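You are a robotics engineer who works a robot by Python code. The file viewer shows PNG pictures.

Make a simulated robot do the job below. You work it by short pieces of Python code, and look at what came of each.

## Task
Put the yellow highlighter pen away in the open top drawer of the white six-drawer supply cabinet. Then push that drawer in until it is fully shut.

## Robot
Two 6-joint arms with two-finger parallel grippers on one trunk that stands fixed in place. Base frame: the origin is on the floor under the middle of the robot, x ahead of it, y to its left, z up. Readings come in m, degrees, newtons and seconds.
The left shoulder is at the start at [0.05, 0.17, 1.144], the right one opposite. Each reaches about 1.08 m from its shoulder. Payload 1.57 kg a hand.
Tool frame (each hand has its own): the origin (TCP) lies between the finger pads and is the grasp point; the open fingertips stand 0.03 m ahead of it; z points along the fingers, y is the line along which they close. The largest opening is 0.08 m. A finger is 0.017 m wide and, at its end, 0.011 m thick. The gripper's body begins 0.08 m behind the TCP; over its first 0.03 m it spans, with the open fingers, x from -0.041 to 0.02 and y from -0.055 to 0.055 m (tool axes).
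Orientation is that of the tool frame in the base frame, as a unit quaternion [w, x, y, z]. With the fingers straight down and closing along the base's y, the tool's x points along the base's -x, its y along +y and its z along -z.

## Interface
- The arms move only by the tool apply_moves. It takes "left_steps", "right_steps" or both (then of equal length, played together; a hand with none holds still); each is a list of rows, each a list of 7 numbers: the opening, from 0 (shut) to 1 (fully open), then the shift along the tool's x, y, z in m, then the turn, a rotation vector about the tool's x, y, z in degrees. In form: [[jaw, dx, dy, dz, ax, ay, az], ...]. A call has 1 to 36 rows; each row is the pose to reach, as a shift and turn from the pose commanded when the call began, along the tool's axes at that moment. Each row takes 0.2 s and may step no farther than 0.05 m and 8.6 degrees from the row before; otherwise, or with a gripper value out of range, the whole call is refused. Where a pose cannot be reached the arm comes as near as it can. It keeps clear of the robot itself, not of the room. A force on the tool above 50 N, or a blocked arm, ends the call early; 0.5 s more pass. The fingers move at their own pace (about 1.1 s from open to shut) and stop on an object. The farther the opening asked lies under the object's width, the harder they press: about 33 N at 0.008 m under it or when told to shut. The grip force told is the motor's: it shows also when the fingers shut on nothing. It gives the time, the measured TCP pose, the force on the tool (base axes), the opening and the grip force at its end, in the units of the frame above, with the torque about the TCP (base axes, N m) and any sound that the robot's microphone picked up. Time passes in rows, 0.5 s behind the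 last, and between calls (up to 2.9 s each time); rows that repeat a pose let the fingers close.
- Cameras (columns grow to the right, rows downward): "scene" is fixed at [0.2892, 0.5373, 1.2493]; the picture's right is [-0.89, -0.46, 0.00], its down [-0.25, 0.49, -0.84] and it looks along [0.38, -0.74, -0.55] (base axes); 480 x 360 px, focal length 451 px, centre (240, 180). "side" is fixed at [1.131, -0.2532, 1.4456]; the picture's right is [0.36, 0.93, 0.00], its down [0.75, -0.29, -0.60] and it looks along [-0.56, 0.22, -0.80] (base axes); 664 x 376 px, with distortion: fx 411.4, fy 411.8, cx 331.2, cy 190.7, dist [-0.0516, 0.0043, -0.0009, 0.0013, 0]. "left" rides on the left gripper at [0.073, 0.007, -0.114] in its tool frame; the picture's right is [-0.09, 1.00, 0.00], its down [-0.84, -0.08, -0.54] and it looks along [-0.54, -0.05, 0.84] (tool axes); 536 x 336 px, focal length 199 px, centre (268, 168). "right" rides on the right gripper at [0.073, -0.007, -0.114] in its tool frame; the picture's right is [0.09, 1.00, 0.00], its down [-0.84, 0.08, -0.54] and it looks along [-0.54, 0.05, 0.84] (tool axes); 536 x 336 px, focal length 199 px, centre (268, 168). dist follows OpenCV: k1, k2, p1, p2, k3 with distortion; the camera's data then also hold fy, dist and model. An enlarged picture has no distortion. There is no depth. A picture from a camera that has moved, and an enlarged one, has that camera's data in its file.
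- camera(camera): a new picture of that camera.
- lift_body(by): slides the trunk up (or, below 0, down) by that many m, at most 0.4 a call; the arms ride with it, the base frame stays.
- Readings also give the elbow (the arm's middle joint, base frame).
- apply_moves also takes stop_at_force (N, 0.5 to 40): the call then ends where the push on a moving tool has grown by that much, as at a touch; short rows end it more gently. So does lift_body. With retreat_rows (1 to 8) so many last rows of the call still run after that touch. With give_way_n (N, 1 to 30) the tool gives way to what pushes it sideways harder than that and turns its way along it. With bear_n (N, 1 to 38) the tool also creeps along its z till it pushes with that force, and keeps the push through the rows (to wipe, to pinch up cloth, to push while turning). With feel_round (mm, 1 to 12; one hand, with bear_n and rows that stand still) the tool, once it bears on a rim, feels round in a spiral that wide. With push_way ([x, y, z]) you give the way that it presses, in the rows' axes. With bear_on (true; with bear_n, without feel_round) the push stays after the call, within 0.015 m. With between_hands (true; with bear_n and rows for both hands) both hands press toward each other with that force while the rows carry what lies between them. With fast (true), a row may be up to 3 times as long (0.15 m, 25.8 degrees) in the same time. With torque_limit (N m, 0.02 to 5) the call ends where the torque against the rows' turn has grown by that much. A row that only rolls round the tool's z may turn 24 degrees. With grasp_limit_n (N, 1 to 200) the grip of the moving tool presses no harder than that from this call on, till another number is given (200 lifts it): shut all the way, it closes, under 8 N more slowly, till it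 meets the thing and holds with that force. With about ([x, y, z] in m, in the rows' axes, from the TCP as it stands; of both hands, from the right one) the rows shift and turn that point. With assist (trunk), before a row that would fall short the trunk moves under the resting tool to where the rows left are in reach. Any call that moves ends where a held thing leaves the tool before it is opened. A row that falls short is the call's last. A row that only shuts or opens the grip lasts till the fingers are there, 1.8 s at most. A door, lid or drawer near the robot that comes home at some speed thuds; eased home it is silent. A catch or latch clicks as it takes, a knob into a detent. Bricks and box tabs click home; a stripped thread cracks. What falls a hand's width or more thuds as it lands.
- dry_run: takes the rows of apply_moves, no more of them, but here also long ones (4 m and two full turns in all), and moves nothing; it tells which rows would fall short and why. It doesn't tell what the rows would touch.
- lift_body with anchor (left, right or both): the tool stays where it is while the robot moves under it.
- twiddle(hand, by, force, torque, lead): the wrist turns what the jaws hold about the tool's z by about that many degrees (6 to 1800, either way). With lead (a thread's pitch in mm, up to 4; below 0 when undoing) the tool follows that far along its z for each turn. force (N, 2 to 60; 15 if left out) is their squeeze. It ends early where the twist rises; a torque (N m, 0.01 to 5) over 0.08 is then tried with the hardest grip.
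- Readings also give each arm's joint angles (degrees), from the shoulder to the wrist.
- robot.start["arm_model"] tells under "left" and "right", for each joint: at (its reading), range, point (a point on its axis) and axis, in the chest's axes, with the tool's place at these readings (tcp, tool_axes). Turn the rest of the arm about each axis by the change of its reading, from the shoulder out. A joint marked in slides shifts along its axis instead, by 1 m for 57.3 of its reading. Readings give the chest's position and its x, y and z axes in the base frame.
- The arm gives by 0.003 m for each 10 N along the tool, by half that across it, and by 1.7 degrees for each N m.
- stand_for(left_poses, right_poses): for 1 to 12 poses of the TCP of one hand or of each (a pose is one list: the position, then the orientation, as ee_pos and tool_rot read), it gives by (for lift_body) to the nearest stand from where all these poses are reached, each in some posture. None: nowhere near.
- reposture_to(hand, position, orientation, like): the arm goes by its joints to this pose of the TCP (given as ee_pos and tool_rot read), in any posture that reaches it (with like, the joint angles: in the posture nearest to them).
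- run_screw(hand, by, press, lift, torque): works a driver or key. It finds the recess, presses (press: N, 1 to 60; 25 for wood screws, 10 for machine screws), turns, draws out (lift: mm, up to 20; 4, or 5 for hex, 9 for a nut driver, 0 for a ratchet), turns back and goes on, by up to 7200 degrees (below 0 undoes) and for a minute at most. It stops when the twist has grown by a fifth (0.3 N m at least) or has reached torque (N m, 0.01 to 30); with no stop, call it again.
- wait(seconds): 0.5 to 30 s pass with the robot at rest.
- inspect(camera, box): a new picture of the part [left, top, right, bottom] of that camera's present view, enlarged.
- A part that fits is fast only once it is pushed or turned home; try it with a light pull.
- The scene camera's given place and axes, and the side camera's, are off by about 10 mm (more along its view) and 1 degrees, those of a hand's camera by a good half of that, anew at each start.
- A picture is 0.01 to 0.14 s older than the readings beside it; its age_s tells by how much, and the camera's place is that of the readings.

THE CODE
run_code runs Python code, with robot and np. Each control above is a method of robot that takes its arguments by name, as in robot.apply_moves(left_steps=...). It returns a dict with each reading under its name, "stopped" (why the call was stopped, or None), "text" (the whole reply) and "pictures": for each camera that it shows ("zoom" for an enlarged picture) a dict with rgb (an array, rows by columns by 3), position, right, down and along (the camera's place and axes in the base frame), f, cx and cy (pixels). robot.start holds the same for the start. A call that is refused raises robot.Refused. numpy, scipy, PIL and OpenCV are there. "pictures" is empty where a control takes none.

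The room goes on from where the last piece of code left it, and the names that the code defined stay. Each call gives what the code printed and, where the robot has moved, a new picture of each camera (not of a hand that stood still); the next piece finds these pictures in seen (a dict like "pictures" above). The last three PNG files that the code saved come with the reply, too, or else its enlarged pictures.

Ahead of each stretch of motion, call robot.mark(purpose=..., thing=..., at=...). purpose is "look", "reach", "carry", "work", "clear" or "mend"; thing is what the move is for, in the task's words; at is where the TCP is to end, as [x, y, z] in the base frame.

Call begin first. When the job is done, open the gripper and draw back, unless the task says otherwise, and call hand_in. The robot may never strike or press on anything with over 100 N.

Request:
begin()

```text
The code runs in /workdir/runs/start0.
time: 0.0
left_ee_pos: [0.7944, 0.1699, 0.9232]
left_tool_rot: [0.0, 0.0, 1.0, 0.0]
left_contact_force: [-0.1, -0.4, -0.3]
left_ft_torque: [0.02, 0.04, 0.01]
left_finger_gap: 0.0801
left_grip_force: 0.1
left_joint angles: [0.0, 0.0, 8.9, 10.7, 0.0, -90.0, 0.0]
left_elbow: [0.6927, 0.1681, 1.1448]
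right_ee_pos: [0.6875, -0.3514, 0.9214]
right_tool_rot: [0.0, 0.001, 1.0, 0.0]
right_contact_force: [0.4, -0.1, 0.1]
right_ft_torque: [-0.01, 0.02, 0.03]
right_finger_gap: 0.0801
right_grip_force: 0.1
right_joint angles: [15.9, 0.0, 6.9, 8.1, 0.0, -89.9, -15.9]
right_elbow: [0.591, -0.3226, 1.143]
trunk travel left (down, up): [-0.649, 0.321]
chest position: [-0.0002, 0.0002, 1.1432]
chest axes: [[1.0, -0.0002, -0.0008], [0.0002, 1.0, 0.0003], [0.0008, -0.0003, 1.0]]
at 0 s; pictures: scene, right, left, side
```

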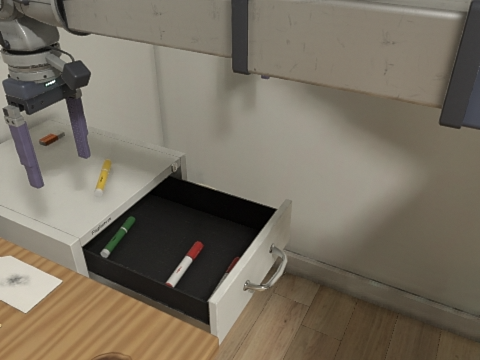

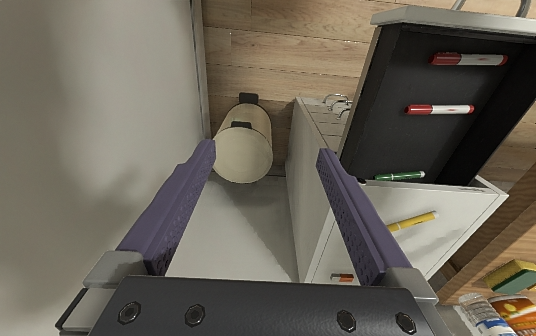

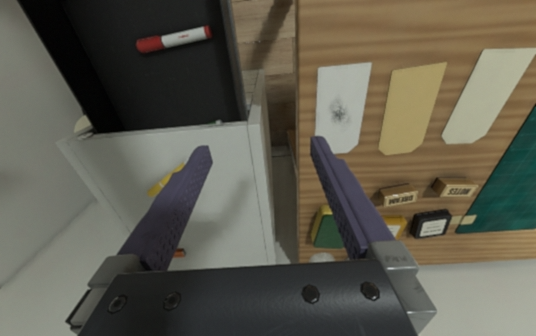

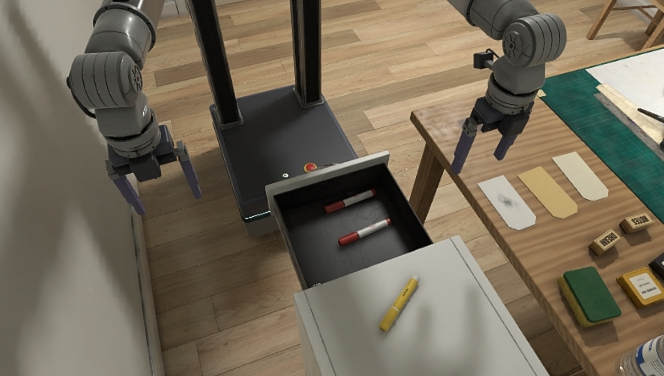

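```python
import numpy as np, json
from PIL import Image
s=robot.start
print(s.keys())
for k,v in s['pictures'].items():
    print(k,{a:(b if a!='rgb' else b.shape) for a,b in v.items()})
print(json.dumps(s['arm_model'],default=lambda o:np.asarray(o).tolist()))
def save(p,name,sc=1):
    im=Image.fromarray(np.asarray(p['rgb']).astype(np.uint8))
    if sc!=1: im=im.resize((int(im.width*sc),int(im.height*sc)),Image.LANCZOS)
    im.save(name)
z1=robot.inspect(camera='side',box=[250,130,550,376]); 
z2=robot.inspect(camera='scene',box=[0,100,320,350])
z3=robot.inspect(camera='right',box=[280,0,536,300])
for i,z in enumerate([z1,z2,z3]):
    p=z['pictures']['zoom']; print({a:(b if a!='rgb' else b.shape) for a,b in p.items()}); save(p,f'z{i}.png',1.5)
```

```text
dict_keys(['stopped', 'text', 'time', 'left_ee_pos', 'left_tool_rot', 'left_contact_force', 'left_ft_torque', 'left_finger_gap', 'left_grip_force', 'left_joint angles', 'left_elbow', 'right_ee_pos', 'right_tool_rot', 'right_contact_force', 'right_ft_torque', 'right_finger_gap', 'right_grip_force', 'right_joint angles', 'right_elbow', 'trunk travel left (down, up)', 'chest position', 'chest axes', 'pictures', 'arm_model'])
scene {'position': array([0.2892, 0.5373, 1.2493]), 'right': array([-0.8899, -0.4561,  0.    ]), 'down': array([-0.2501,  0.488 , -0.8362]), 'along': array([ 0.3814, -0.7442, -0.5483]), 'f': 451.0, 'cx': 240.0, 'cy': 180.0, 'age_s': 0.064, 'rgb': (360, 480, 3)}
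right {'position': array([ 0.6143, -0.3568,  1.0366]), 'right': array([-0.0919,  0.9958,  0.0011]), 'down': array([0.8365, 0.0766, 0.5426]), 'along': array([ 0.5401,  0.0508, -0.8401]), 'f': 199.3, 'cx': 268.0, 'cy': 168.0, 'age_s': 0.026, 'rgb': (336, 536, 3)}
left {'position': array([0.7216, 0.1758, 1.0392]), 'right': array([9.300e-02, 9.956e-01, 6.000e-04]), 'down': array([ 0.8366, -0.0784,  0.5422]), 'along': array([ 0.5399, -0.0499, -0.8402]), 'f': 199.3, 'cx': 268.0, 'cy': 168.0, 'age_s': 0.034, 'rgb': (336, 536, 3)}
side {'position': array([ 1.131 , -0.2532,  1.4456]), 'right': array([0.3618, 0.9322, 0.    ]), 'down': array([ 0.7484, -0.2905, -0.5963]), 'along': array([-0.5559,  0.2158, -0.8028]), 'f': 411.4, 'cx': 331.2, 'cy': 190.7, 'fy': 411.8, 'dist': array([-0.0516,  0.0043, -0.0009,  0.0013,  0.    ]), 'model': 'radial', 'age_s': 0.121, 'rgb': (376, 664, 3)}
{"left": {"at": [0.0, 0.0, 8.94, 10.69, 0.0, -90.0, 0.0], "range": [[-107.0, 107.0], [0.0, 0.0], [0.0, 14.0], [0.0, 14.0], [-164.0, 164.0], [-115.0, 115.0], [-172.0, 172.0]], "point": [[0.0492, 0.1703, -0.1093], [0.0491, 0.1703, 0.0007], [0.4851, 0.1703, 0.001], [0.6917, 0.1703, 0.0012], [0.6917, 0.1703, 0.0012], [0.7917, 0.1703, 0.0013], [0.7917, 0.1703, -0.0637]], "axis": [[-0.0008, 0.0003, 1.0], [0.0, 0.0, 0.0], [1.0, 0.0, 0.0008], [1.0, 0.0, 0.0008], [-1.0, 0.0, -0.0008], [0.0, -1.0, 0.0002], [-0.0007, 0.0002, 1.0]], "slides": [false, false, true, true, false, false, false], "tcp": [0.7918, 0.1702, -0.2187], "tool_axes": [[-1.0, 0.0, -0.0007], [0.0, 1.0, -0.0002], [0.0007, -0.0002, -1.0]]}, "right": {"at": [15.86, 0.0, 6.87, 8.09, 0.02, -89.93, -15.86], "range": [[-107.0, 107.0], [0.0, 0.0], [0.0, 14.0], [0.0, 14.0], [-164.0, 164.0], [-115.0, 115.0], [-172.0, 172.0]], "point": [[0.0492, -0.1697, -0.1092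], [0.0491, -0.1697, 0.0008], [0.4339, -0.279, 0.0011], [0.5889, -0.3231, 0.0012], [0.5889, -0.3231, 0.0012], [0.6851, -0.3504, 0.0013], [0.6853, -0.3505, -0.0637]], "axis": [[0.0008, -0.0003, -1.0], [0.0, 0.0, 0.0], [0.9619, -0.2733, 0.0008], [0.9619, -0.2733, 0.0008], [0.9619, -0.2733, 0.0008], [-0.2733, -0.9619, -0.0003], [0.0021, -0.0003, -1.0]], "slides": [false, false, true, true, false, false, false], "tcp": [0.6856, -0.3505, -0.2187], "tool_axes": [[-1.0, 0.0, -0.0021], [0.0, 1.0, -0.0003], [0.0021, -0.0003, -1.0]]}}
{'position': array([ 1.131 , -0.2532,  1.4456]), 'right': array([0.3618, 0.9322, 0.    ]), 'down': array([ 0.7484, -0.2905, -0.5963]), 'along': array([-0.5559,  0.2158, -0.8028]), 'f': 616.5, 'cx': 225.8, 'cy': 91.9, 'age_s': 0.121, 'rgb': (377, 664, 3)}
{'position': array([0.2892, 0.5373, 1.2493]), 'right': array([-0.8899, -0.4561,  0.    ]), 'down': array([-0.2501,  0.488 , -0.8362]), 'along': array([ 0.3814, -0.7442, -0.5483]), 'f': 649.4, 'cx': 345.6, 'cy': 115.2, 'age_s': 0.064, 'rgb': (360, 480, 3)}
{'position': array([ 0.6143, -0.3568,  1.0366]), 'right': array([-0.0919,  0.9958,  0.0011]), 'down': array([0.8365, 0.0766, 0.5426]), 'along': array([ 0.5401,  0.0508, -0.8401]), 'f': 223.2, 'cx': 235.8, 'cy': 188.2, 'age_s': 0.026, 'rgb': (336, 536, 3)}
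at 0 s; pictures: z0.png, z1.png, z2.png
```

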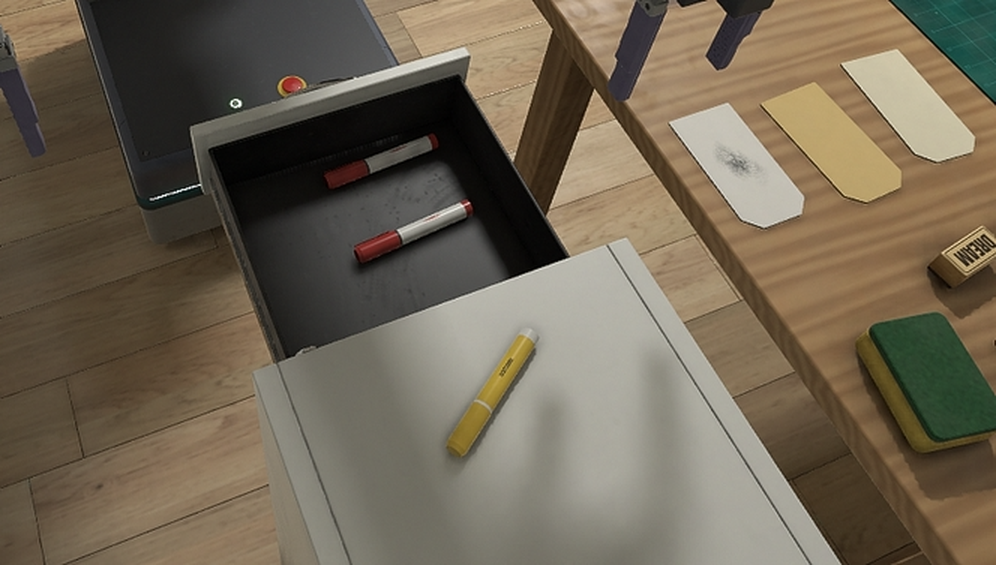

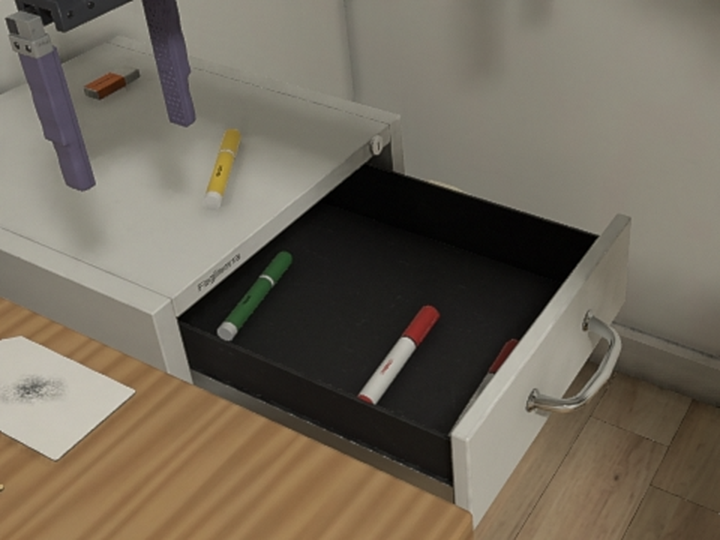

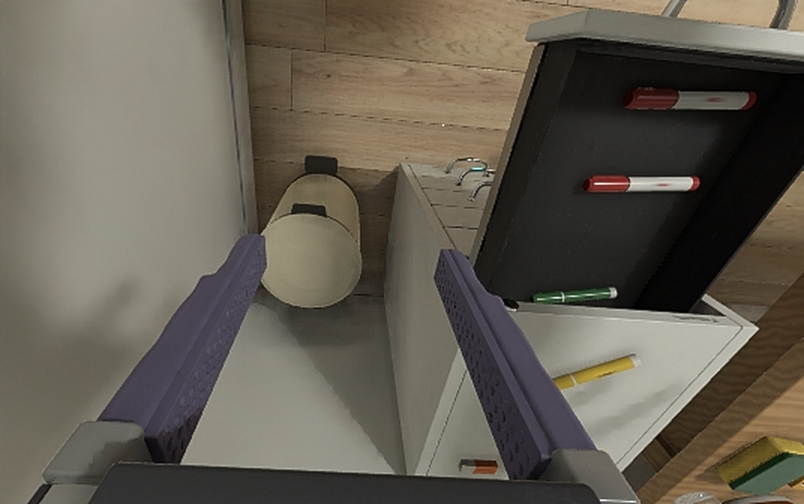

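```python
Z={}
Z['side_pen']=robot.inspect(camera='side',box=[350,260,450,345])['pictures']['zoom']
Z['scene_pen']=robot.inspect(camera='scene',box=[65,145,145,205])['pictures']['zoom']
Z['right_pen']=robot.inspect(camera='right',box=[365,190,465,253])['pictures']['zoom']
for k,p in Z.items(): save(p,k+'.png',1.5); print(k,p['f'],p['cx'],p['cy'],p['rgb'].shape)
import cv2
def ray(p,u,v):
    if 'dist' in p:
        K=np.array([[p['f'],0,p['cx']],[0,p['fy'],p['cy']],[0,0,1]])
        x,y=cv2.undistortPoints(np.array([[[u,v]]],float),K,np.array(p['dist']))[0,0]
    else: x,y=(u-p['cx'])/p['f'],(v-p['cy'])/p['f']
    d=x*np.array(p['right'])+y*np.array(p['down'])+np.array(p['along'])
    return np.array(p['position']),d/np.linalg.norm(d)
def tri(*rs):
    A=np.zeros((3,3));b=np.zeros(3)
    for o,d in rs:
        M=np.eye(3)-np.outer(d,d);A+=M;b+=M@o
    x=np.linalg.solve(A,b)
    return x.round(4),[round(float(np.linalg.norm(np.cross(x-o,d))),4) for o,d in rs]
def atz(r,z):
    o,d=r; return (o+d*(z-o[2])/d[2]).round(4)
def proj(p,X):
    d=np.array(X)-p['position'];x=d@p['right']/(d@p['along']);y=d@p['down']/(d@p['along'])
    if 'dist' in p:
        k1,k2,p1,p2,k3=p['dist'];r2=x*x+y*y;c=1+k1*r2+k2*r2*r2
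        x,y=x*c+2*p1*x*y+p2*(r2+2*x*x),y*c+p1*(r2+2*y*y)+2*p2*x*y
    return np.array([p['cx']+p['f']*x,p['cy']+p.get('fy',p['f'])*y])
```

```text
side_pen 1789.1 29.9 -301.9 (377, 664, 3)
scene_pen 2706.0 1050.0 210.0 (360, 480, 3)
right_pen 1063.0 -516.0 -117.3 (336, 536, 3)
at 0 s; pictures: side_pen.png, scene_pen.png, right_pen.png
```

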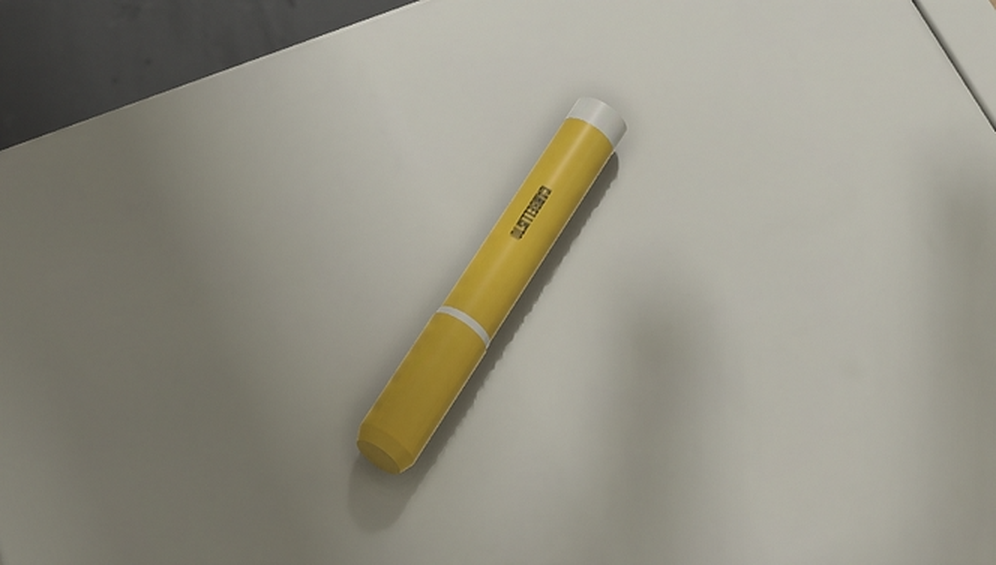

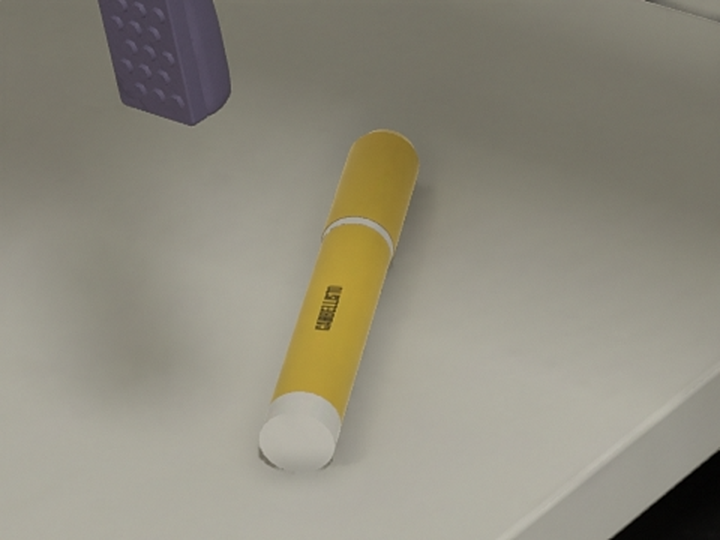

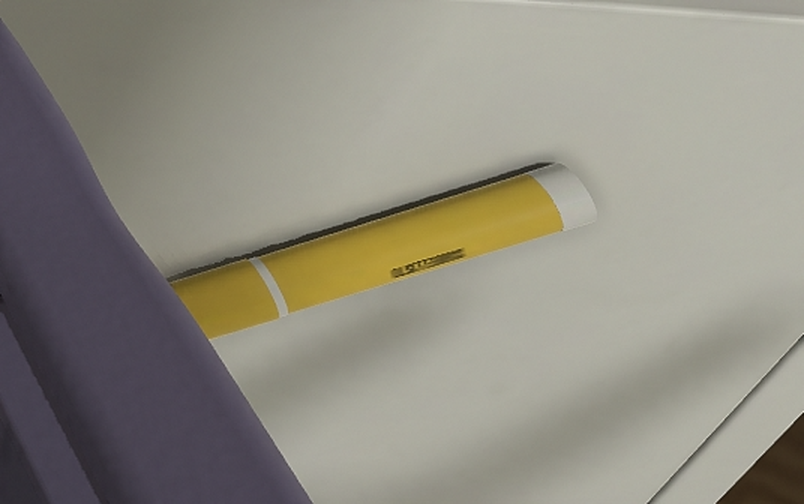

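```python
Z['left_cab']=robot.inspect(camera='left',box=[20,0,340,280])['pictures']['zoom']
Z['scene_front']=robot.inspect(camera='scene',box=[150,190,350,355])['pictures']['zoom']
Z['side_front']=robot.inspect(camera='side',box=[250,135,410,225])['pictures']['zoom']
for k in ['left_cab','scene_front','side_front']:
    p=Z[k]; save(p,k+'.png',2); print(k,p['f'],p['cx'],p['cy'],p['rgb'].shape)
```

```text
left_cab 239.2 321.6 201.6 (336, 536, 3)
scene_front 984.0 218.2 -21.8 (360, 480, 3)
side_front 1702.8 337.3 232.7 (377, 664, 3)
at 0 s; pictures: left_cab.png, scene_front.png, side_front.png
```

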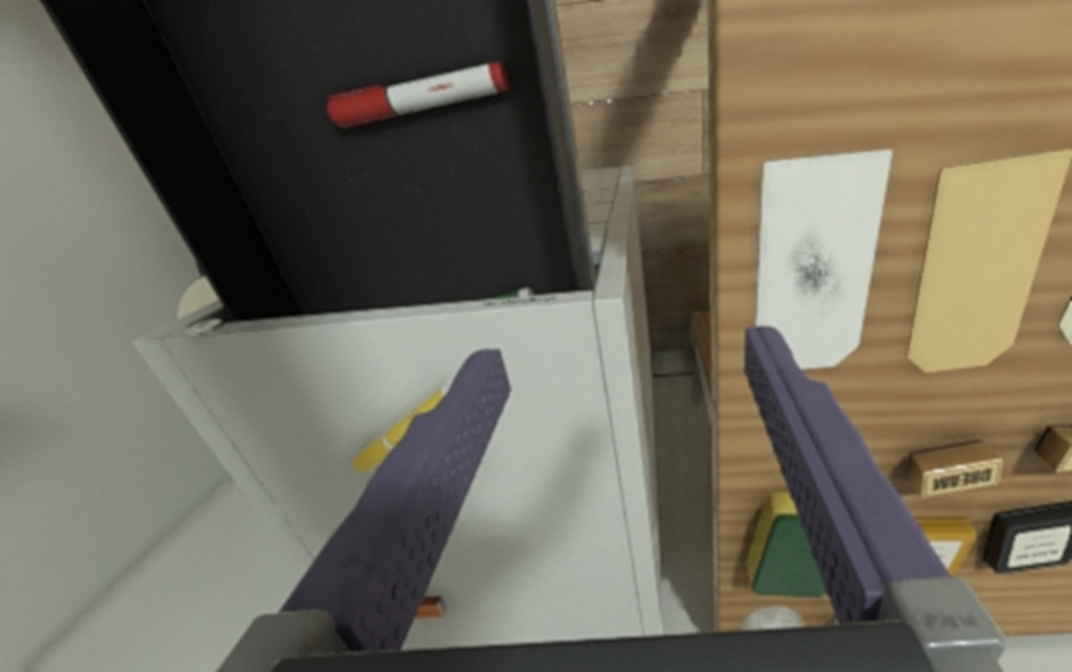

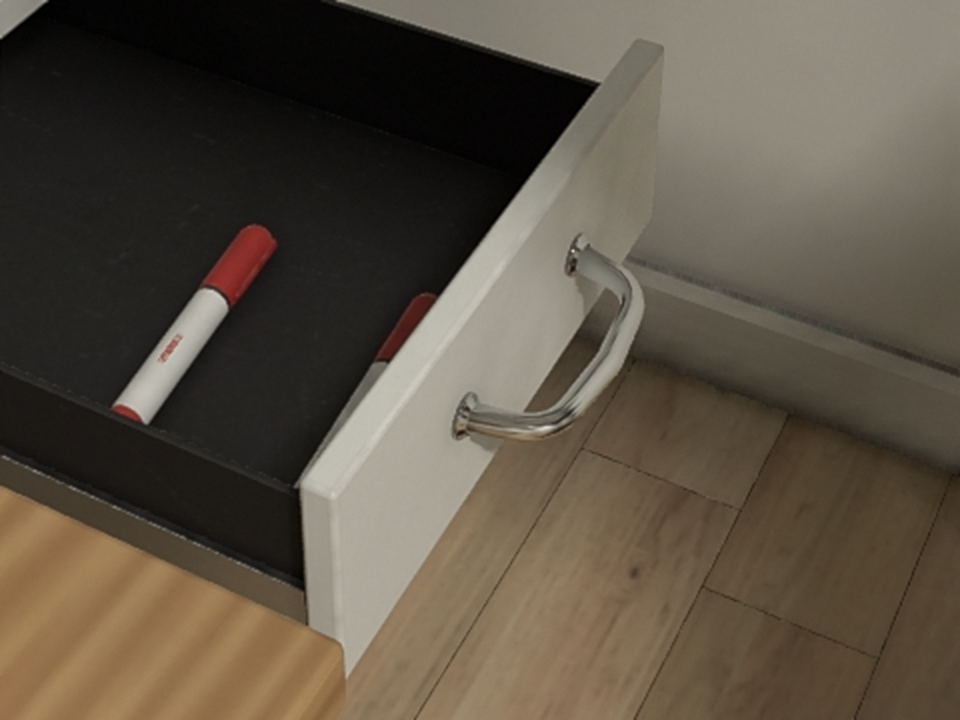

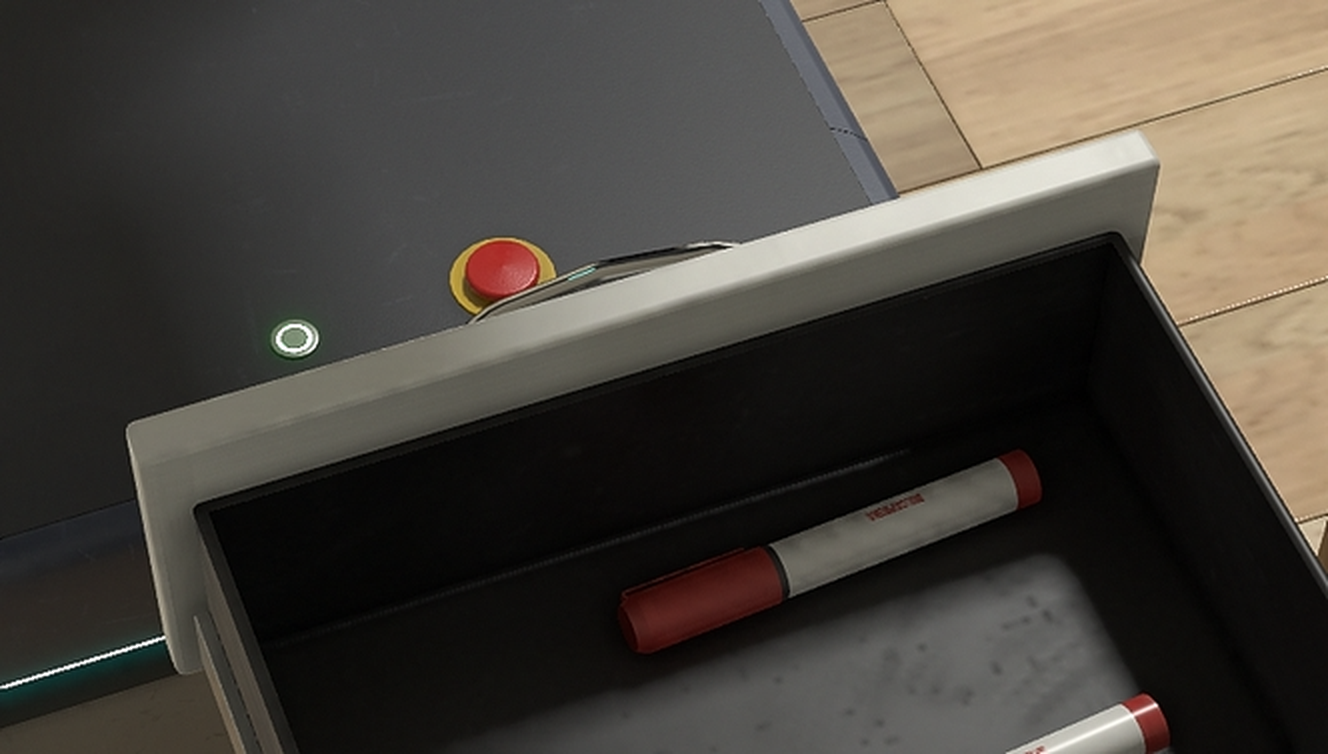

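```python
Z['z0']=z1['pictures']['zoom'];Z['z1']=z2['pictures']['zoom'];Z['z2']=z3['pictures']['zoom']
SC={'z0':1.5,'z1':1.5,'z2':1.5,'side_pen':1.5,'scene_pen':1.5,'right_pen':1.5,'left_cab':2,'scene_front':2,'side_front':2}
def R(k,u,v): return ray(Z[k],u/SC[k],v/SC[k])
obs={
'pen_white':[('side_pen',603,110),('scene_pen',297,443),('right_pen',578,192)],
'pen_ring':[('side_pen',463,329),('scene_pen',358,245),('right_pen',268,287),('left_cab',387,441)],
'pen_cap':[('side_pen',378,457),('scene_pen',386,152),('left_cab',361,465)],
'cab_FL':[('z0',627,238),('z1',153,314),('z2',758,328),('left_cab',623,299)],
'cab_FR':[('z0',253,371),('z1',401,116),('left_cab',134,343)],
'front_TL_out':[('side_front',1141,130),('scene_front',333,491)],
'front_TL_in':[('side_front',1160,163),('scene_front',301,482)],
'front_TR_out':[('side_front',127,426),('scene_front',663,46),('z2',588,10)],
'red_mid_cap':[('z0',356,255),('scene_front',261,235),('z2',586,184),('left_cab',331,111)],
'red_mid_end':[('z0',471,207),('z2',699,183),('left_cab',505,76)],
'red_mid_ring':[('z0',400,237),('scene_front',216,298),('z2',630,184),('left_cab',389,101)],
'red_front_cap':[('side_front',626,624),('z2',626,98)],
'red_front_end':[('side_front',1034,474),('z2',755,100)],
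'green_cap':[('z1',287,257),('z2',533,298)],
'green_end':[('z1',226,333),('z2',617,293)],
'box_FR':[('side_front',196,507),('scene_front',599,84),('z2',541,43)],
}
for k,o in obs.items(): print(k,*tri(*[R(*a) for a in o]))
Z['side_lf']=robot.inspect(camera='side',box=[430,100,550,185])['pictures']['zoom']
Z['side_rf']=robot.inspect(camera='side',box=[100,145,220,230])['pictures']['zoom']
Z['scene_lf']=robot.inspect(camera='scene',box=[0,110,120,200])['pictures']['zoom']
for k in ['side_lf','side_rf','scene_lf']:
    p=Z[k]; SC[k]=2
    im=cv2.resize(np.asarray(p['rgb']).astype(np.uint8),None,fx=2,fy=2,interpolation=cv2.INTER_CUBIC)
    for h in ['left','right']:
        c=np.array(s[h+'_ee_pos'])
        for sy in(-1,1):
            for dx in(-.0085,.0085):
                for dy in (0.04,0.051):
                    u=proj(p,c+[dx,sy*dy,-.03])*2
                    cv2.circle(im,(int(u[0]),int(u[1])),2,(255,0,0),-1)
    Image.fromarray(im).save(k+'.png')
```

```text
pen_white [0.8806 0.0144 0.7383] [0.0036, 0.007, 0.0068]
pen_ring [ 0.9248 -0.0498  0.7392] [0.004, 0.0101, 0.0059, 0.0071]
pen_cap [ 0.9496 -0.0879  0.7334] [0.0009, 0.0093, 0.0101]
cab_FL [0.8303 0.1458 0.7266] [0.0047, 0.0088, 0.0051, 0.0085]
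cab_FR [ 0.8287 -0.213   0.7223] [0.0029, 0.011, 0.0112]
front_TL_out [0.5465 0.1202 0.6973] [0.0014, 0.0014]
front_TL_in [0.5594 0.1205 0.6959] [0.0011, 0.0011]
front_TR_out [ 0.5501 -0.1848  0.7023] [0.0037, 0.011, 0.0128]
red_mid_cap [ 0.7042 -0.0633  0.6172] [0.0049, 0.011, 0.0091, 0.007]
red_mid_end [0.6971 0.0733 0.6228] [0.0084, 0.0049, 0.0063]
red_mid_ring [ 0.7003 -0.014   0.6204] [0.0044, 0.0129, 0.0096, 0.0081]
red_front_cap [ 0.6164 -0.0681  0.6342] [0.0007, 0.0007]
red_front_end [0.6073 0.0656 0.6344] [0.0035, 0.0035]
green_cap [ 0.8739 -0.0635  0.6247] [0.0073, 0.0073]
green_end [0.8522 0.0553 0.6257] [0.0081, 0.0081]
box_FR [ 0.5719 -0.1834  0.6724] [0.0115, 0.0031, 0.0129]
at 0 s; pictures: side_lf.png, side_rf.png, scene_lf.png
```

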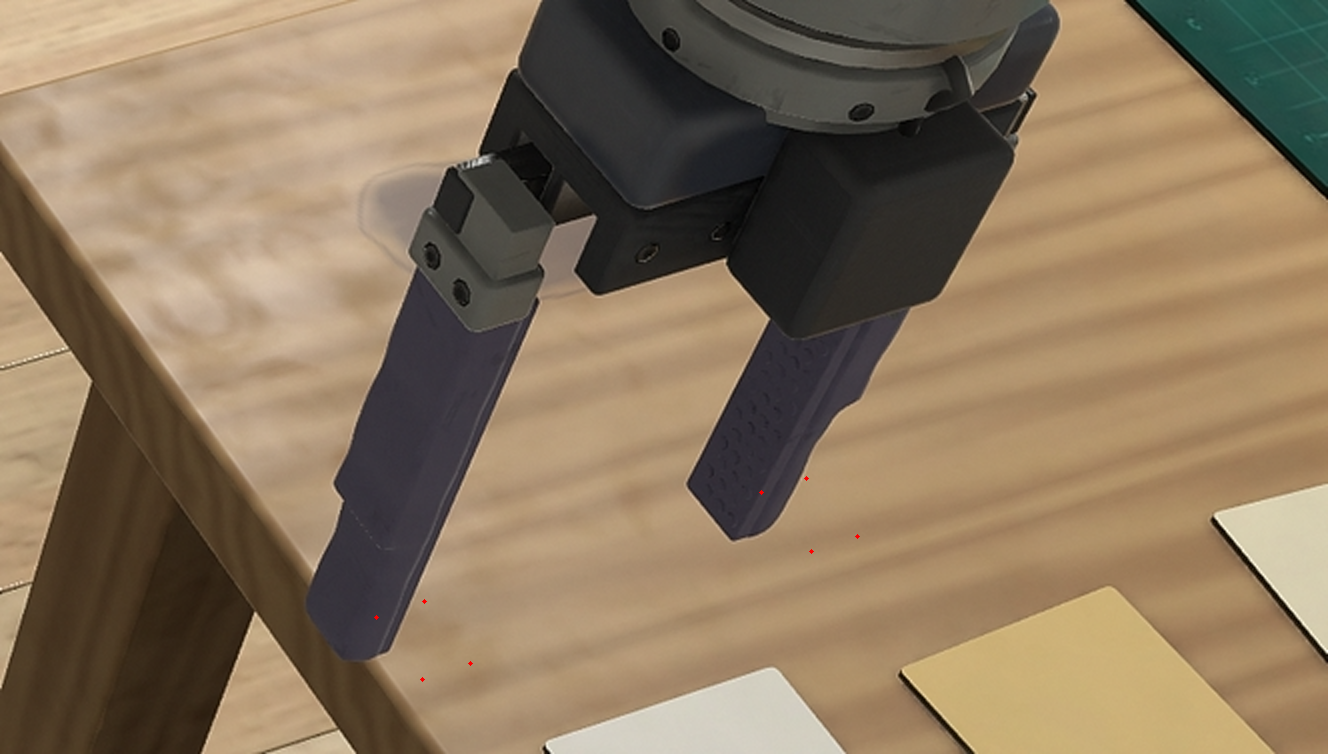

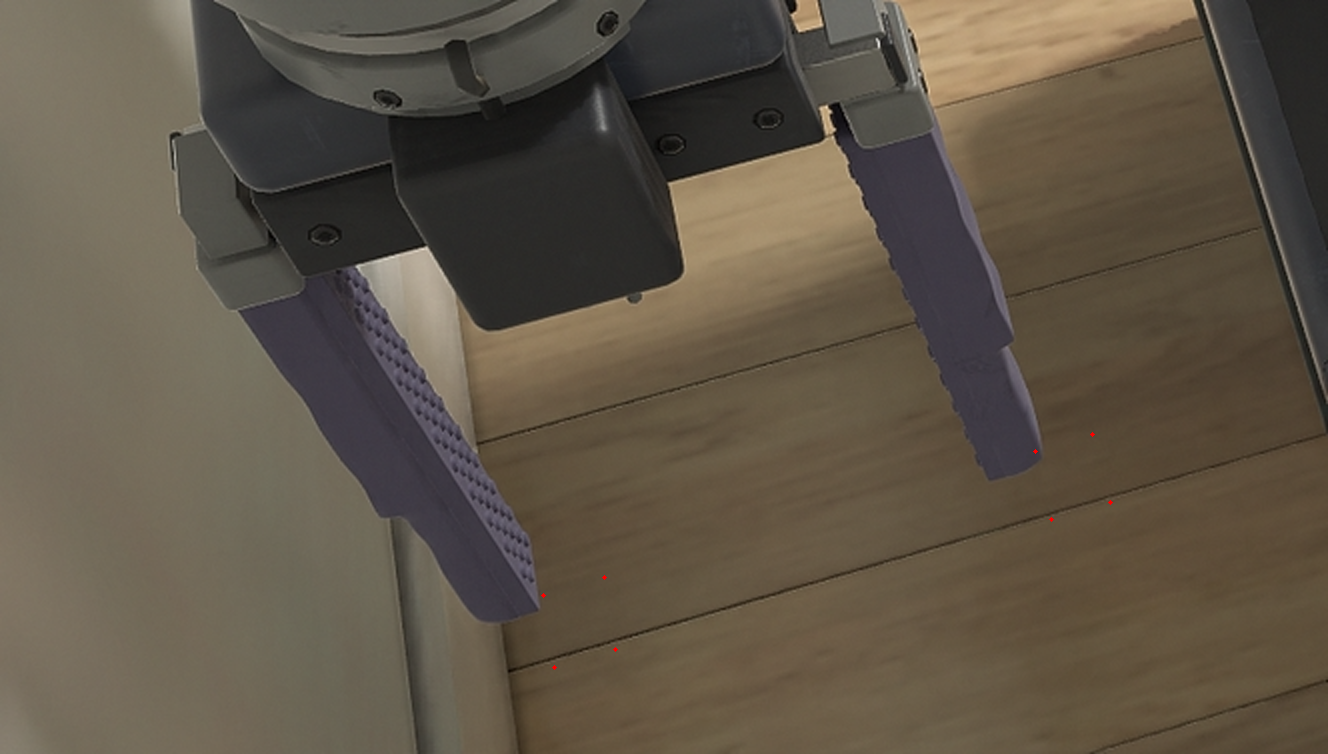

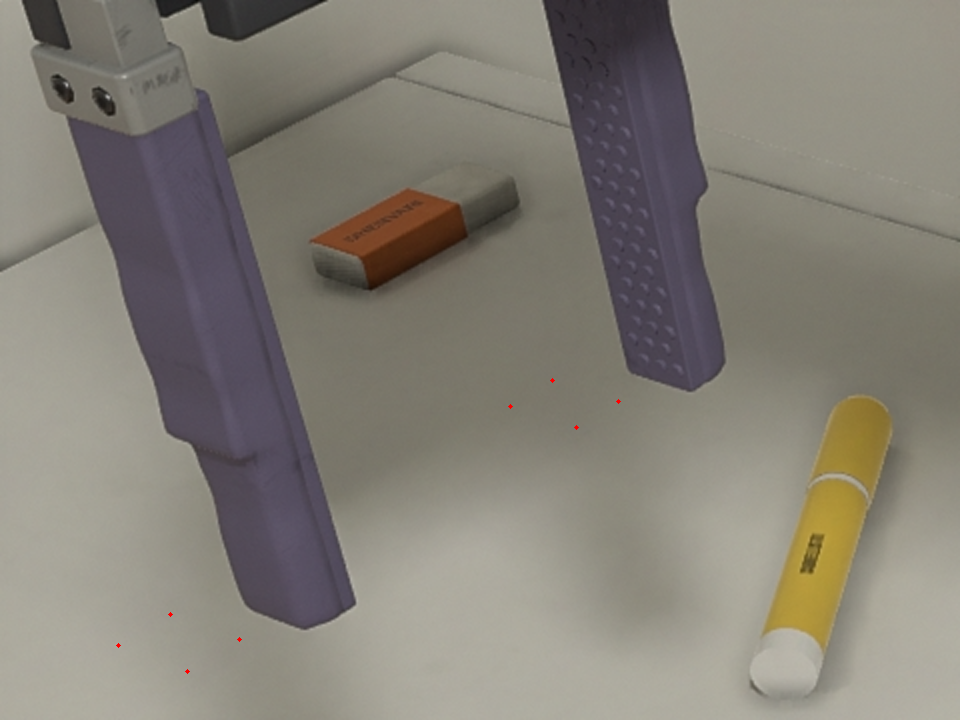

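```python
from scipy.optimize import least_squares
from scipy.spatial.transform import Rotation as Rot
CAM={'z0':'side','z1':'scene','z2':'right'}
def camof(k): return CAM.get(k,k.split('_')[0])
L=np.array(s['left_ee_pos']);Rr=np.array(s['right_ee_pos'])
def tip(c,sx,sy): return c+[sx*.008,sy*.04,-.03]
known=[('side_lf',687,485,tip(L,-1,1)),('side_lf',735,541,tip(L,1,1)),('side_lf',390,650,tip(L,1,-1)),
('side_rf',541,608,tip(Rr,1,-1)),('side_rf',988,480,tip(Rr,1,1)),
('scene_lf',628,369,tip(L,1,-1)),('scene_lf',692,391,tip(L,-1,-1)),('scene_lf',356,603,tip(L,-1,1)),
('z2',265,237,tip(Rr,-1,-1)),('z2',266,266,tip(Rr,1,-1)),('z2',441,250,tip(Rr,-1,1)),('z2',434,279,tip(Rr,1,1)),
('left_cab',499,350,tip(L,-1,-1)),('left_cab',510,388,tip(L,1,-1)),('left_cab',747,328,tip(L,-1,1)),('left_cab',744,370,tip(L,1,1))]
cams=['side','scene','left','right']
def corr(p,e):
    q=dict(p);M=Rot.from_rotvec(e[3:]).as_matrix()
    q['position']=np.array(p['position'])+e[:3]
    for a in('right','down','along'): q[a]=M@np.array(p[a])
    return q
names=list(obs)
X0=np.array([tri(*[R(*a) for a in obs[n]])[0] for n in names])
def res(v):
    E={c:v[6*i:6*i+6] for i,c in enumerate(cams)};X=v[24:].reshape(-1,3);r=[]
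    P={k:corr(Z[k],E[camof(k)]) for k in SC}
    def one(k,u,w,x,sig):
        return (proj(P[k],x)-np.array([u,w])/SC[k])/P[k]['f']*np.linalg.norm(x-P[k]['position'])/sig
    for n,x in zip(names,X):
        for k,u,w in obs[n]: r+=list(one(k,u,w,x,.002))
    for k,u,w,x in known: r+=list(one(k,u,w,x,.001))
    for c in cams:
        f=1 if c in('side','scene') else .6
        r+=list(E[c][:3]/(.01*f))+list(E[c][3:]/np.radians(f))
    return np.array(r)
sol=least_squares(res,np.r_[np.zeros(24),X0.ravel()],loss='soft_l1')
E={c:sol.x[6*i:6*i+6] for i,c in enumerate(cams)}
for c in cams: print(c,E[c][:3].round(4),np.degrees(E[c][3:]).round(2))
PT=dict(zip(names,sol.x[24:].reshape(-1,3)))
for n in names: print(n,PT[n].round(4))
print(np.abs(sol.fun).round(1))
```

```text
side [0.0037 0.0055 0.0035] [ 0.55 -0.73  0.12]
scene [0.0128 0.0043 0.0017] [0.42 0.4  0.88]
left [-0.0004  0.0065 -0.0043] [0.29 0.   0.14]
right [-0.0023 -0.0007 -0.0081] [ 0.11 -0.14 -0.41]
pen_white [0.893  0.0288 0.7272]
pen_ring [ 0.9352 -0.0388  0.7284]
pen_cap [ 0.9587 -0.0738  0.7269]
cab_FL [0.8385 0.1587 0.7173]
cab_FR [ 0.8383 -0.1983  0.7171]
front_TL_out [0.5597 0.1328 0.6963]
front_TL_in [0.5725 0.1334 0.6949]
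front_TR_out [ 0.5604 -0.1772  0.694 ]
red_mid_cap [ 0.7117 -0.0533  0.6074]
red_mid_end [0.6998 0.0851 0.6099]
red_mid_ring [ 0.7073 -0.003   0.612 ]
red_front_cap [ 0.6168 -0.0521  0.6067]
red_front_end [0.6069 0.0861 0.6116]
green_cap [ 0.8913 -0.0528  0.6065]
green_end [0.8673 0.0678 0.6104]
box_FR [ 0.5809 -0.1713  0.6667]
[ 0.2  0.8  0.1  0.1  0.4  0.2  0.8  0.1  0.4  0.3  0.   0.2  1.5  0.1
  0.   0.1  0.1  0.5  0.1  0.4  0.1  0.4  0.2  0.2  0.3  0.1  0.4  0.1
  0.2  0.3  0.6  0.4  0.5  0.2  0.   0.   0.   0.   0.2  0.1  0.2  0.1
  0.   0.7  0.1  0.2  0.2  0.2  0.   0.1  0.4  0.   0.4  0.6  0.   1.2
  0.6  1.3  0.7  0.6  0.   0.7  0.3  1.3  0.9  0.7  0.8  0.2  0.7  0.7
  0.4  1.2  0.5  0.1  0.3  1.4  0.3  0.1  0.2  0.1  0.   0.2  0.6  0.5
  0.   0.7  2.5  4.5  3.9  0.2 15.   0.8  0.2  0.   0.4  0.   0.9  0.3
  1.1  0.4  0.7  0.1  0.3  0.5  0.7  0.1  0.6  0.5  0.2  0.4  0.3  0.5
  0.3  0.2  0.6  0.1  0.1  0.6  0.4  0.6  0.7  0.3  0.1  0.3  0.4  0.5
  0.4  0.6  0.7  0.1  1.3  0.4  0.2  0.4  0.4  0.9  0.1  1.1  0.7  0.5
  0.   0.2  0.4  0.1  1.4  0.2  0.2  0.7]
at 0 s; pictures: none, as the robot has not moved
```

```python
def RC(k,u,v): return ray(corr(Z[k],E[camof(k)]),u/SC[k],v/SC[k])
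def atx(r,x):
    o,d=r; return (o+d*(x-o[0])/d[0]).round(4)
print('handle feet',atx(RC('scene_front',464,416),.559),atx(RC('scene_front',577,255),.559))
print('front bottom',atx(RC('scene_front',346,678),.559),atx(RC('scene_front',652,215),.559))
print('handle mid',atz(RC('scene_front',612,362),.645))
print('table corner',tri(RC('scene_front',340,640),ray(corr(s['pictures']['side'],E['side']),411,111)))
print('wall foot',atz(RC('z2',255,200),0),atz(RC('z2',243,10),0))
print('bin', atz(RC('z2',320,165),0.02), atz(RC('z2',311,260),0.3))
def quat(Rm):
    q=Rot.from_matrix(Rm).as_quat(); return [q[3],q[0],q[1],q[2]]
def mat(q): return Rot.from_quat([q[1],q[2],q[3],q[0]]).as_matrix()
R0=np.diag([-1.,1,-1])
def ori(yaw,tilt=0): # tilt>0: fingers lean toward -x_tool
    return Rot.from_euler('z',yaw,degrees=True).as_matrix()@R0@Rot.from_euler('y',-tilt,degrees=True).as_matrix()
def rows(p0,M0,poses):
    out=[]
    for j,p,M in poses:
        out.append([float(j)]+list(map(float,M0.T@(np.array(p)-p0)))+list(map(float,Rot.from_matrix(M0.T@M).as_rotvec(degrees=True))))
    return out
def line(p0,M0,p1,M1,j0,j1,n):
    rv=Rot.from_matrix(M0.T@M1).as_rotvec();o=[]
    for i in range(1,n+1):
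        t=i/n;t=t*t*(3-2*t)
        o.append((j0+(j1-j0)*t,np.array(p0)+(np.array(p1)-p0)*t,M0@Rot.from_rotvec(rv*t).as_matrix()))
    return o
pc=(PT['pen_white']+PT['pen_cap'])/2
Mg=ori(-57.4,8);print(Mg.round(3))
pg=pc-Mg[:,2]*.024;print(pg)
for z in (.923,.90,.86,.80):
    r=robot.dry_run(left_steps=rows(L,R0,line(L,R0,[pg[0],pg[1],z],Mg,1,.6,12)));print(z,r['text'])
print(robot.stand_for(left_poses=[list(pg)+quat(Mg)])['text'])
print(robot.stand_for(left_poses=[[.765,-.06,.635]+quat(ori(-75,8))])['text'])
print(robot.stand_for(left_poses=[[.48,-.02,.655]+quat(ori(0,0)),[.8,-.02,.655]+quat(ori(0,0))])['text'])
```

```text
handle feet [0.559  0.0302 0.6384] [ 0.559  -0.0822  0.6373]
front bottom [0.559  0.1298 0.5857] [ 0.559  -0.1786  0.5868]
handle mid [ 0.515  -0.0209  0.645 ]
table corner (array([0.5037, 0.2186, 0.7482]), [0.0014, 0.0014])
wall foot [ 0.9945 -0.6345  0.    ] [ 0.5245 -0.628   0.    ]
bin [ 0.8648 -0.4319  0.02  ] [ 1.0261 -0.4266  0.3   ]
[[-0.534  0.842  0.075]
 [ 0.834  0.539 -0.117]
 [-0.139  0.    -0.99 ]]
[ 0.92408637 -0.01969833  0.75079844]
0.923 every row is in reach
0.9 left hand would fall short: row 3, 4, 5, 6, 7, 8, 9, 10, 11, 12 (row 3: the arm can't take that pose from this posture; short by 0.01 m and 2.0 degrees; no clear posture reaches the last pose from here; with assist the robot looks for a place from which the rows are in reach)
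0.86 left hand would fall short: row 2, 3, 4, 5, 6, 7, 8, 9, 10, 11, 12 (row 2: the arm can't take that pose from this posture; short by 0.012 m and 3.0 degrees; no clear posture reaches the last pose from here; with assist the robot looks for a place from which the rows are in reach)
0.8 left hand would fall short: row 2, 3, 4, 5, 6, 7, 8, 9, 10, 11, 12 (row 2: the arm can't take that pose from this posture; short by 0.015 m and 3.0 degrees; no clear posture reaches the last pose from here; with assist the robot looks for a place from which the rows are in reach)
by: None
by: None
by: None
at 0 s; pictures: scene, side
```

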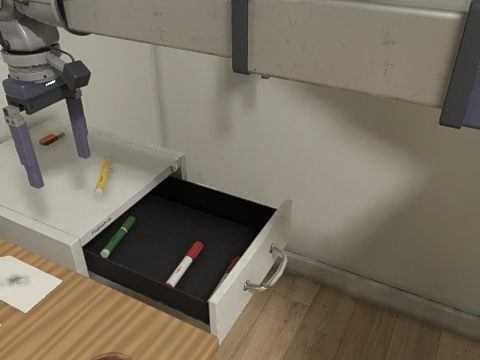

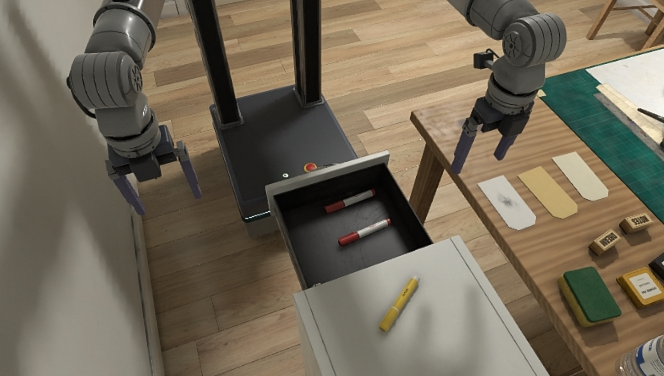

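```python
for p,M in (([.765,-.06,.9253],ori(-75,8)),([.47,-.02,.9232],ori(0,0)),([.47,-.02,.9232],ori(-90,0)),([.8,-.02,.9232],ori(-90,0))):
    print(robot.dry_run(left_steps=rows(L,R0,line(L,R0,p,M,1,.6,20)))['text'])
def show(r):
    print(r['text'])
cur_p=L.copy();cur_M=R0.copy();cur_j=1.
def go(p,M,j,n,**kw):
    global cur_p,cur_M,cur_j
    r=robot.apply_moves(left_steps=rows(cur_p,cur_M,line(cur_p,cur_M,p,M,cur_j,j,n)),**kw)
    cur_p=np.array(p,float);cur_M=M;cur_j=j
    if r['stopped']: cur_p=np.array(r['left_ee_pos']);cur_M=mat(r['left_tool_rot'])
    return r
def lift(by,**kw):
    global cur_p
    r=robot.lift_body(by=float(by),**kw);cur_p=cur_p+[0,0,by]
    if r['stopped']: cur_p=np.array(r['left_ee_pos'])
    return r
robot.mark(purpose='reach',thing='yellow highlighter pen',at=[float(a) for a in pg])
r=go([pg[0],pg[1],.9253],Mg,.6,12);show(r)
if not r['stopped']:
    r=lift(-.125);show(r)
```

```text
every row is in reach
every row is in reach
every row is in reach
every row is in reach
time: 3.1
left_ee_pos: [0.9224, -0.0209, 0.9236]
left_tool_rot: [0.06, 0.479, 0.875, -0.034]
left_contact_force: [0.6, -0.6, -0.7]
left_ft_torque: [-0.02, -0.02, 0.0]
left_finger_gap: 0.0469
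left_grip_force: 0.1
left_joint angles: [-10.9, 0.0, 13.4, 13.6, 5.9, -84.6, -46.7]
left_elbow: [0.8098, 0.0246, 1.1434]
right_ee_pos: [0.6868, -0.3507, 0.922]
right_tool_rot: [0.0, 0.001, 1.0, 0.0]
right_contact_force: [0.4, 0.2, 1.2]
right_ft_torque: [-0.02, 0.0, 0.01]
right_finger_gap: 0.0801
right_grip_force: 0.0
right_joint angles: [15.9, 0.0, 6.9, 8.1, 0.0, -90.0, -15.9]
right_elbow: [0.591, -0.3226, 1.143]
left joints allow a turn about the tool's z of: [120.0, -220.0]
trunk travel left (down, up): [-0.649, 0.321]
chest position: [-0.0001, -0.0001, 1.1428]
chest axes: [[1.0, 0.0, -0.0009], [0.0, 1.0, 0.0005], [0.0009, -0.0005, 1.0]]
time: 5.1
left_ee_pos: [0.9232, -0.0212, 0.8005]
left_tool_rot: [0.06, 0.479, 0.875, -0.034]
left_contact_force: [-0.1, -0.7, 0.9]
left_ft_torque: [0.01, -0.03, -0.02]
left_finger_gap: 0.0469
left_grip_force: 0.1
left_joint angles: [-10.9, 0.0, 13.5, 13.6, 5.9, -84.6, -46.7]
left_elbow: [0.8086, 0.0262, 1.0214]
right_ee_pos: [0.6884, -0.3513, 0.798]
right_tool_rot: [0.0, 0.001, 1.0, 0.0]
right_contact_force: [-0.9, -0.2, 1.0]
right_ft_torque: [0.02, 0.01, -0.01]
right_finger_gap: 0.0801
right_grip_force: 0.0
right_joint angles: [15.9, 0.0, 6.9, 8.1, 0.0, -90.0, -15.8]
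right_elbow: [0.5894, -0.3218, 1.0215]
trunk travel left (down, up): [-0.524, 0.446]
chest position: [0.0011, -0.0002, 1.02]
chest axes: [[1.0, 0.0, -0.0008], [0.0, 1.0, 0.0005], [0.0008, -0.0005, 1.0]]
at 5 s; pictures: scene, right, left, side
```

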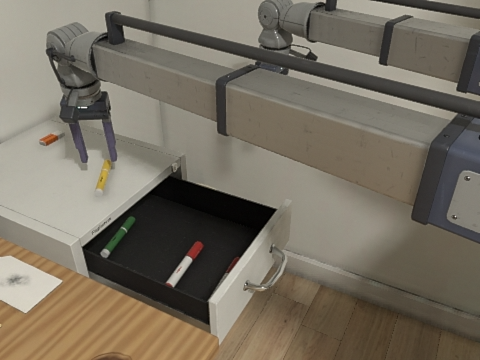

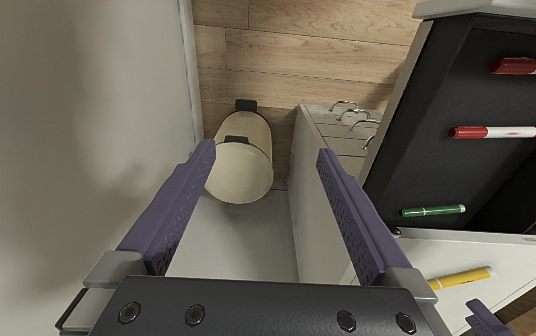

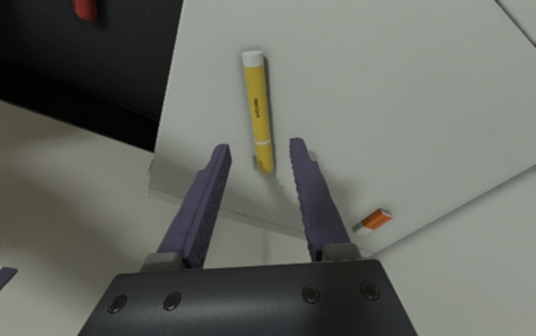

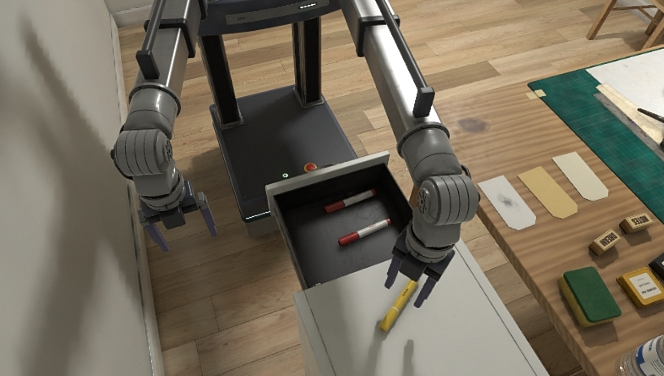

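```python
Z['left_p2']=robot.inspect(camera='left',box=[140,35,380,185])['pictures']['zoom']
Z['side_p2']=robot.inspect(camera='side',box=[350,260,450,345])['pictures']['zoom']
Z['scene_p2']=robot.inspect(camera='scene',box=[60,140,140,200])['pictures']['zoom']
for k in ['left_p2','side_p2','scene_p2']: SC[k]=2; save(Z[k],k+'.png',2)
r2=r
```

```text
at 5 s; pictures: left_p2.png, side_p2.png, scene_p2.png
```

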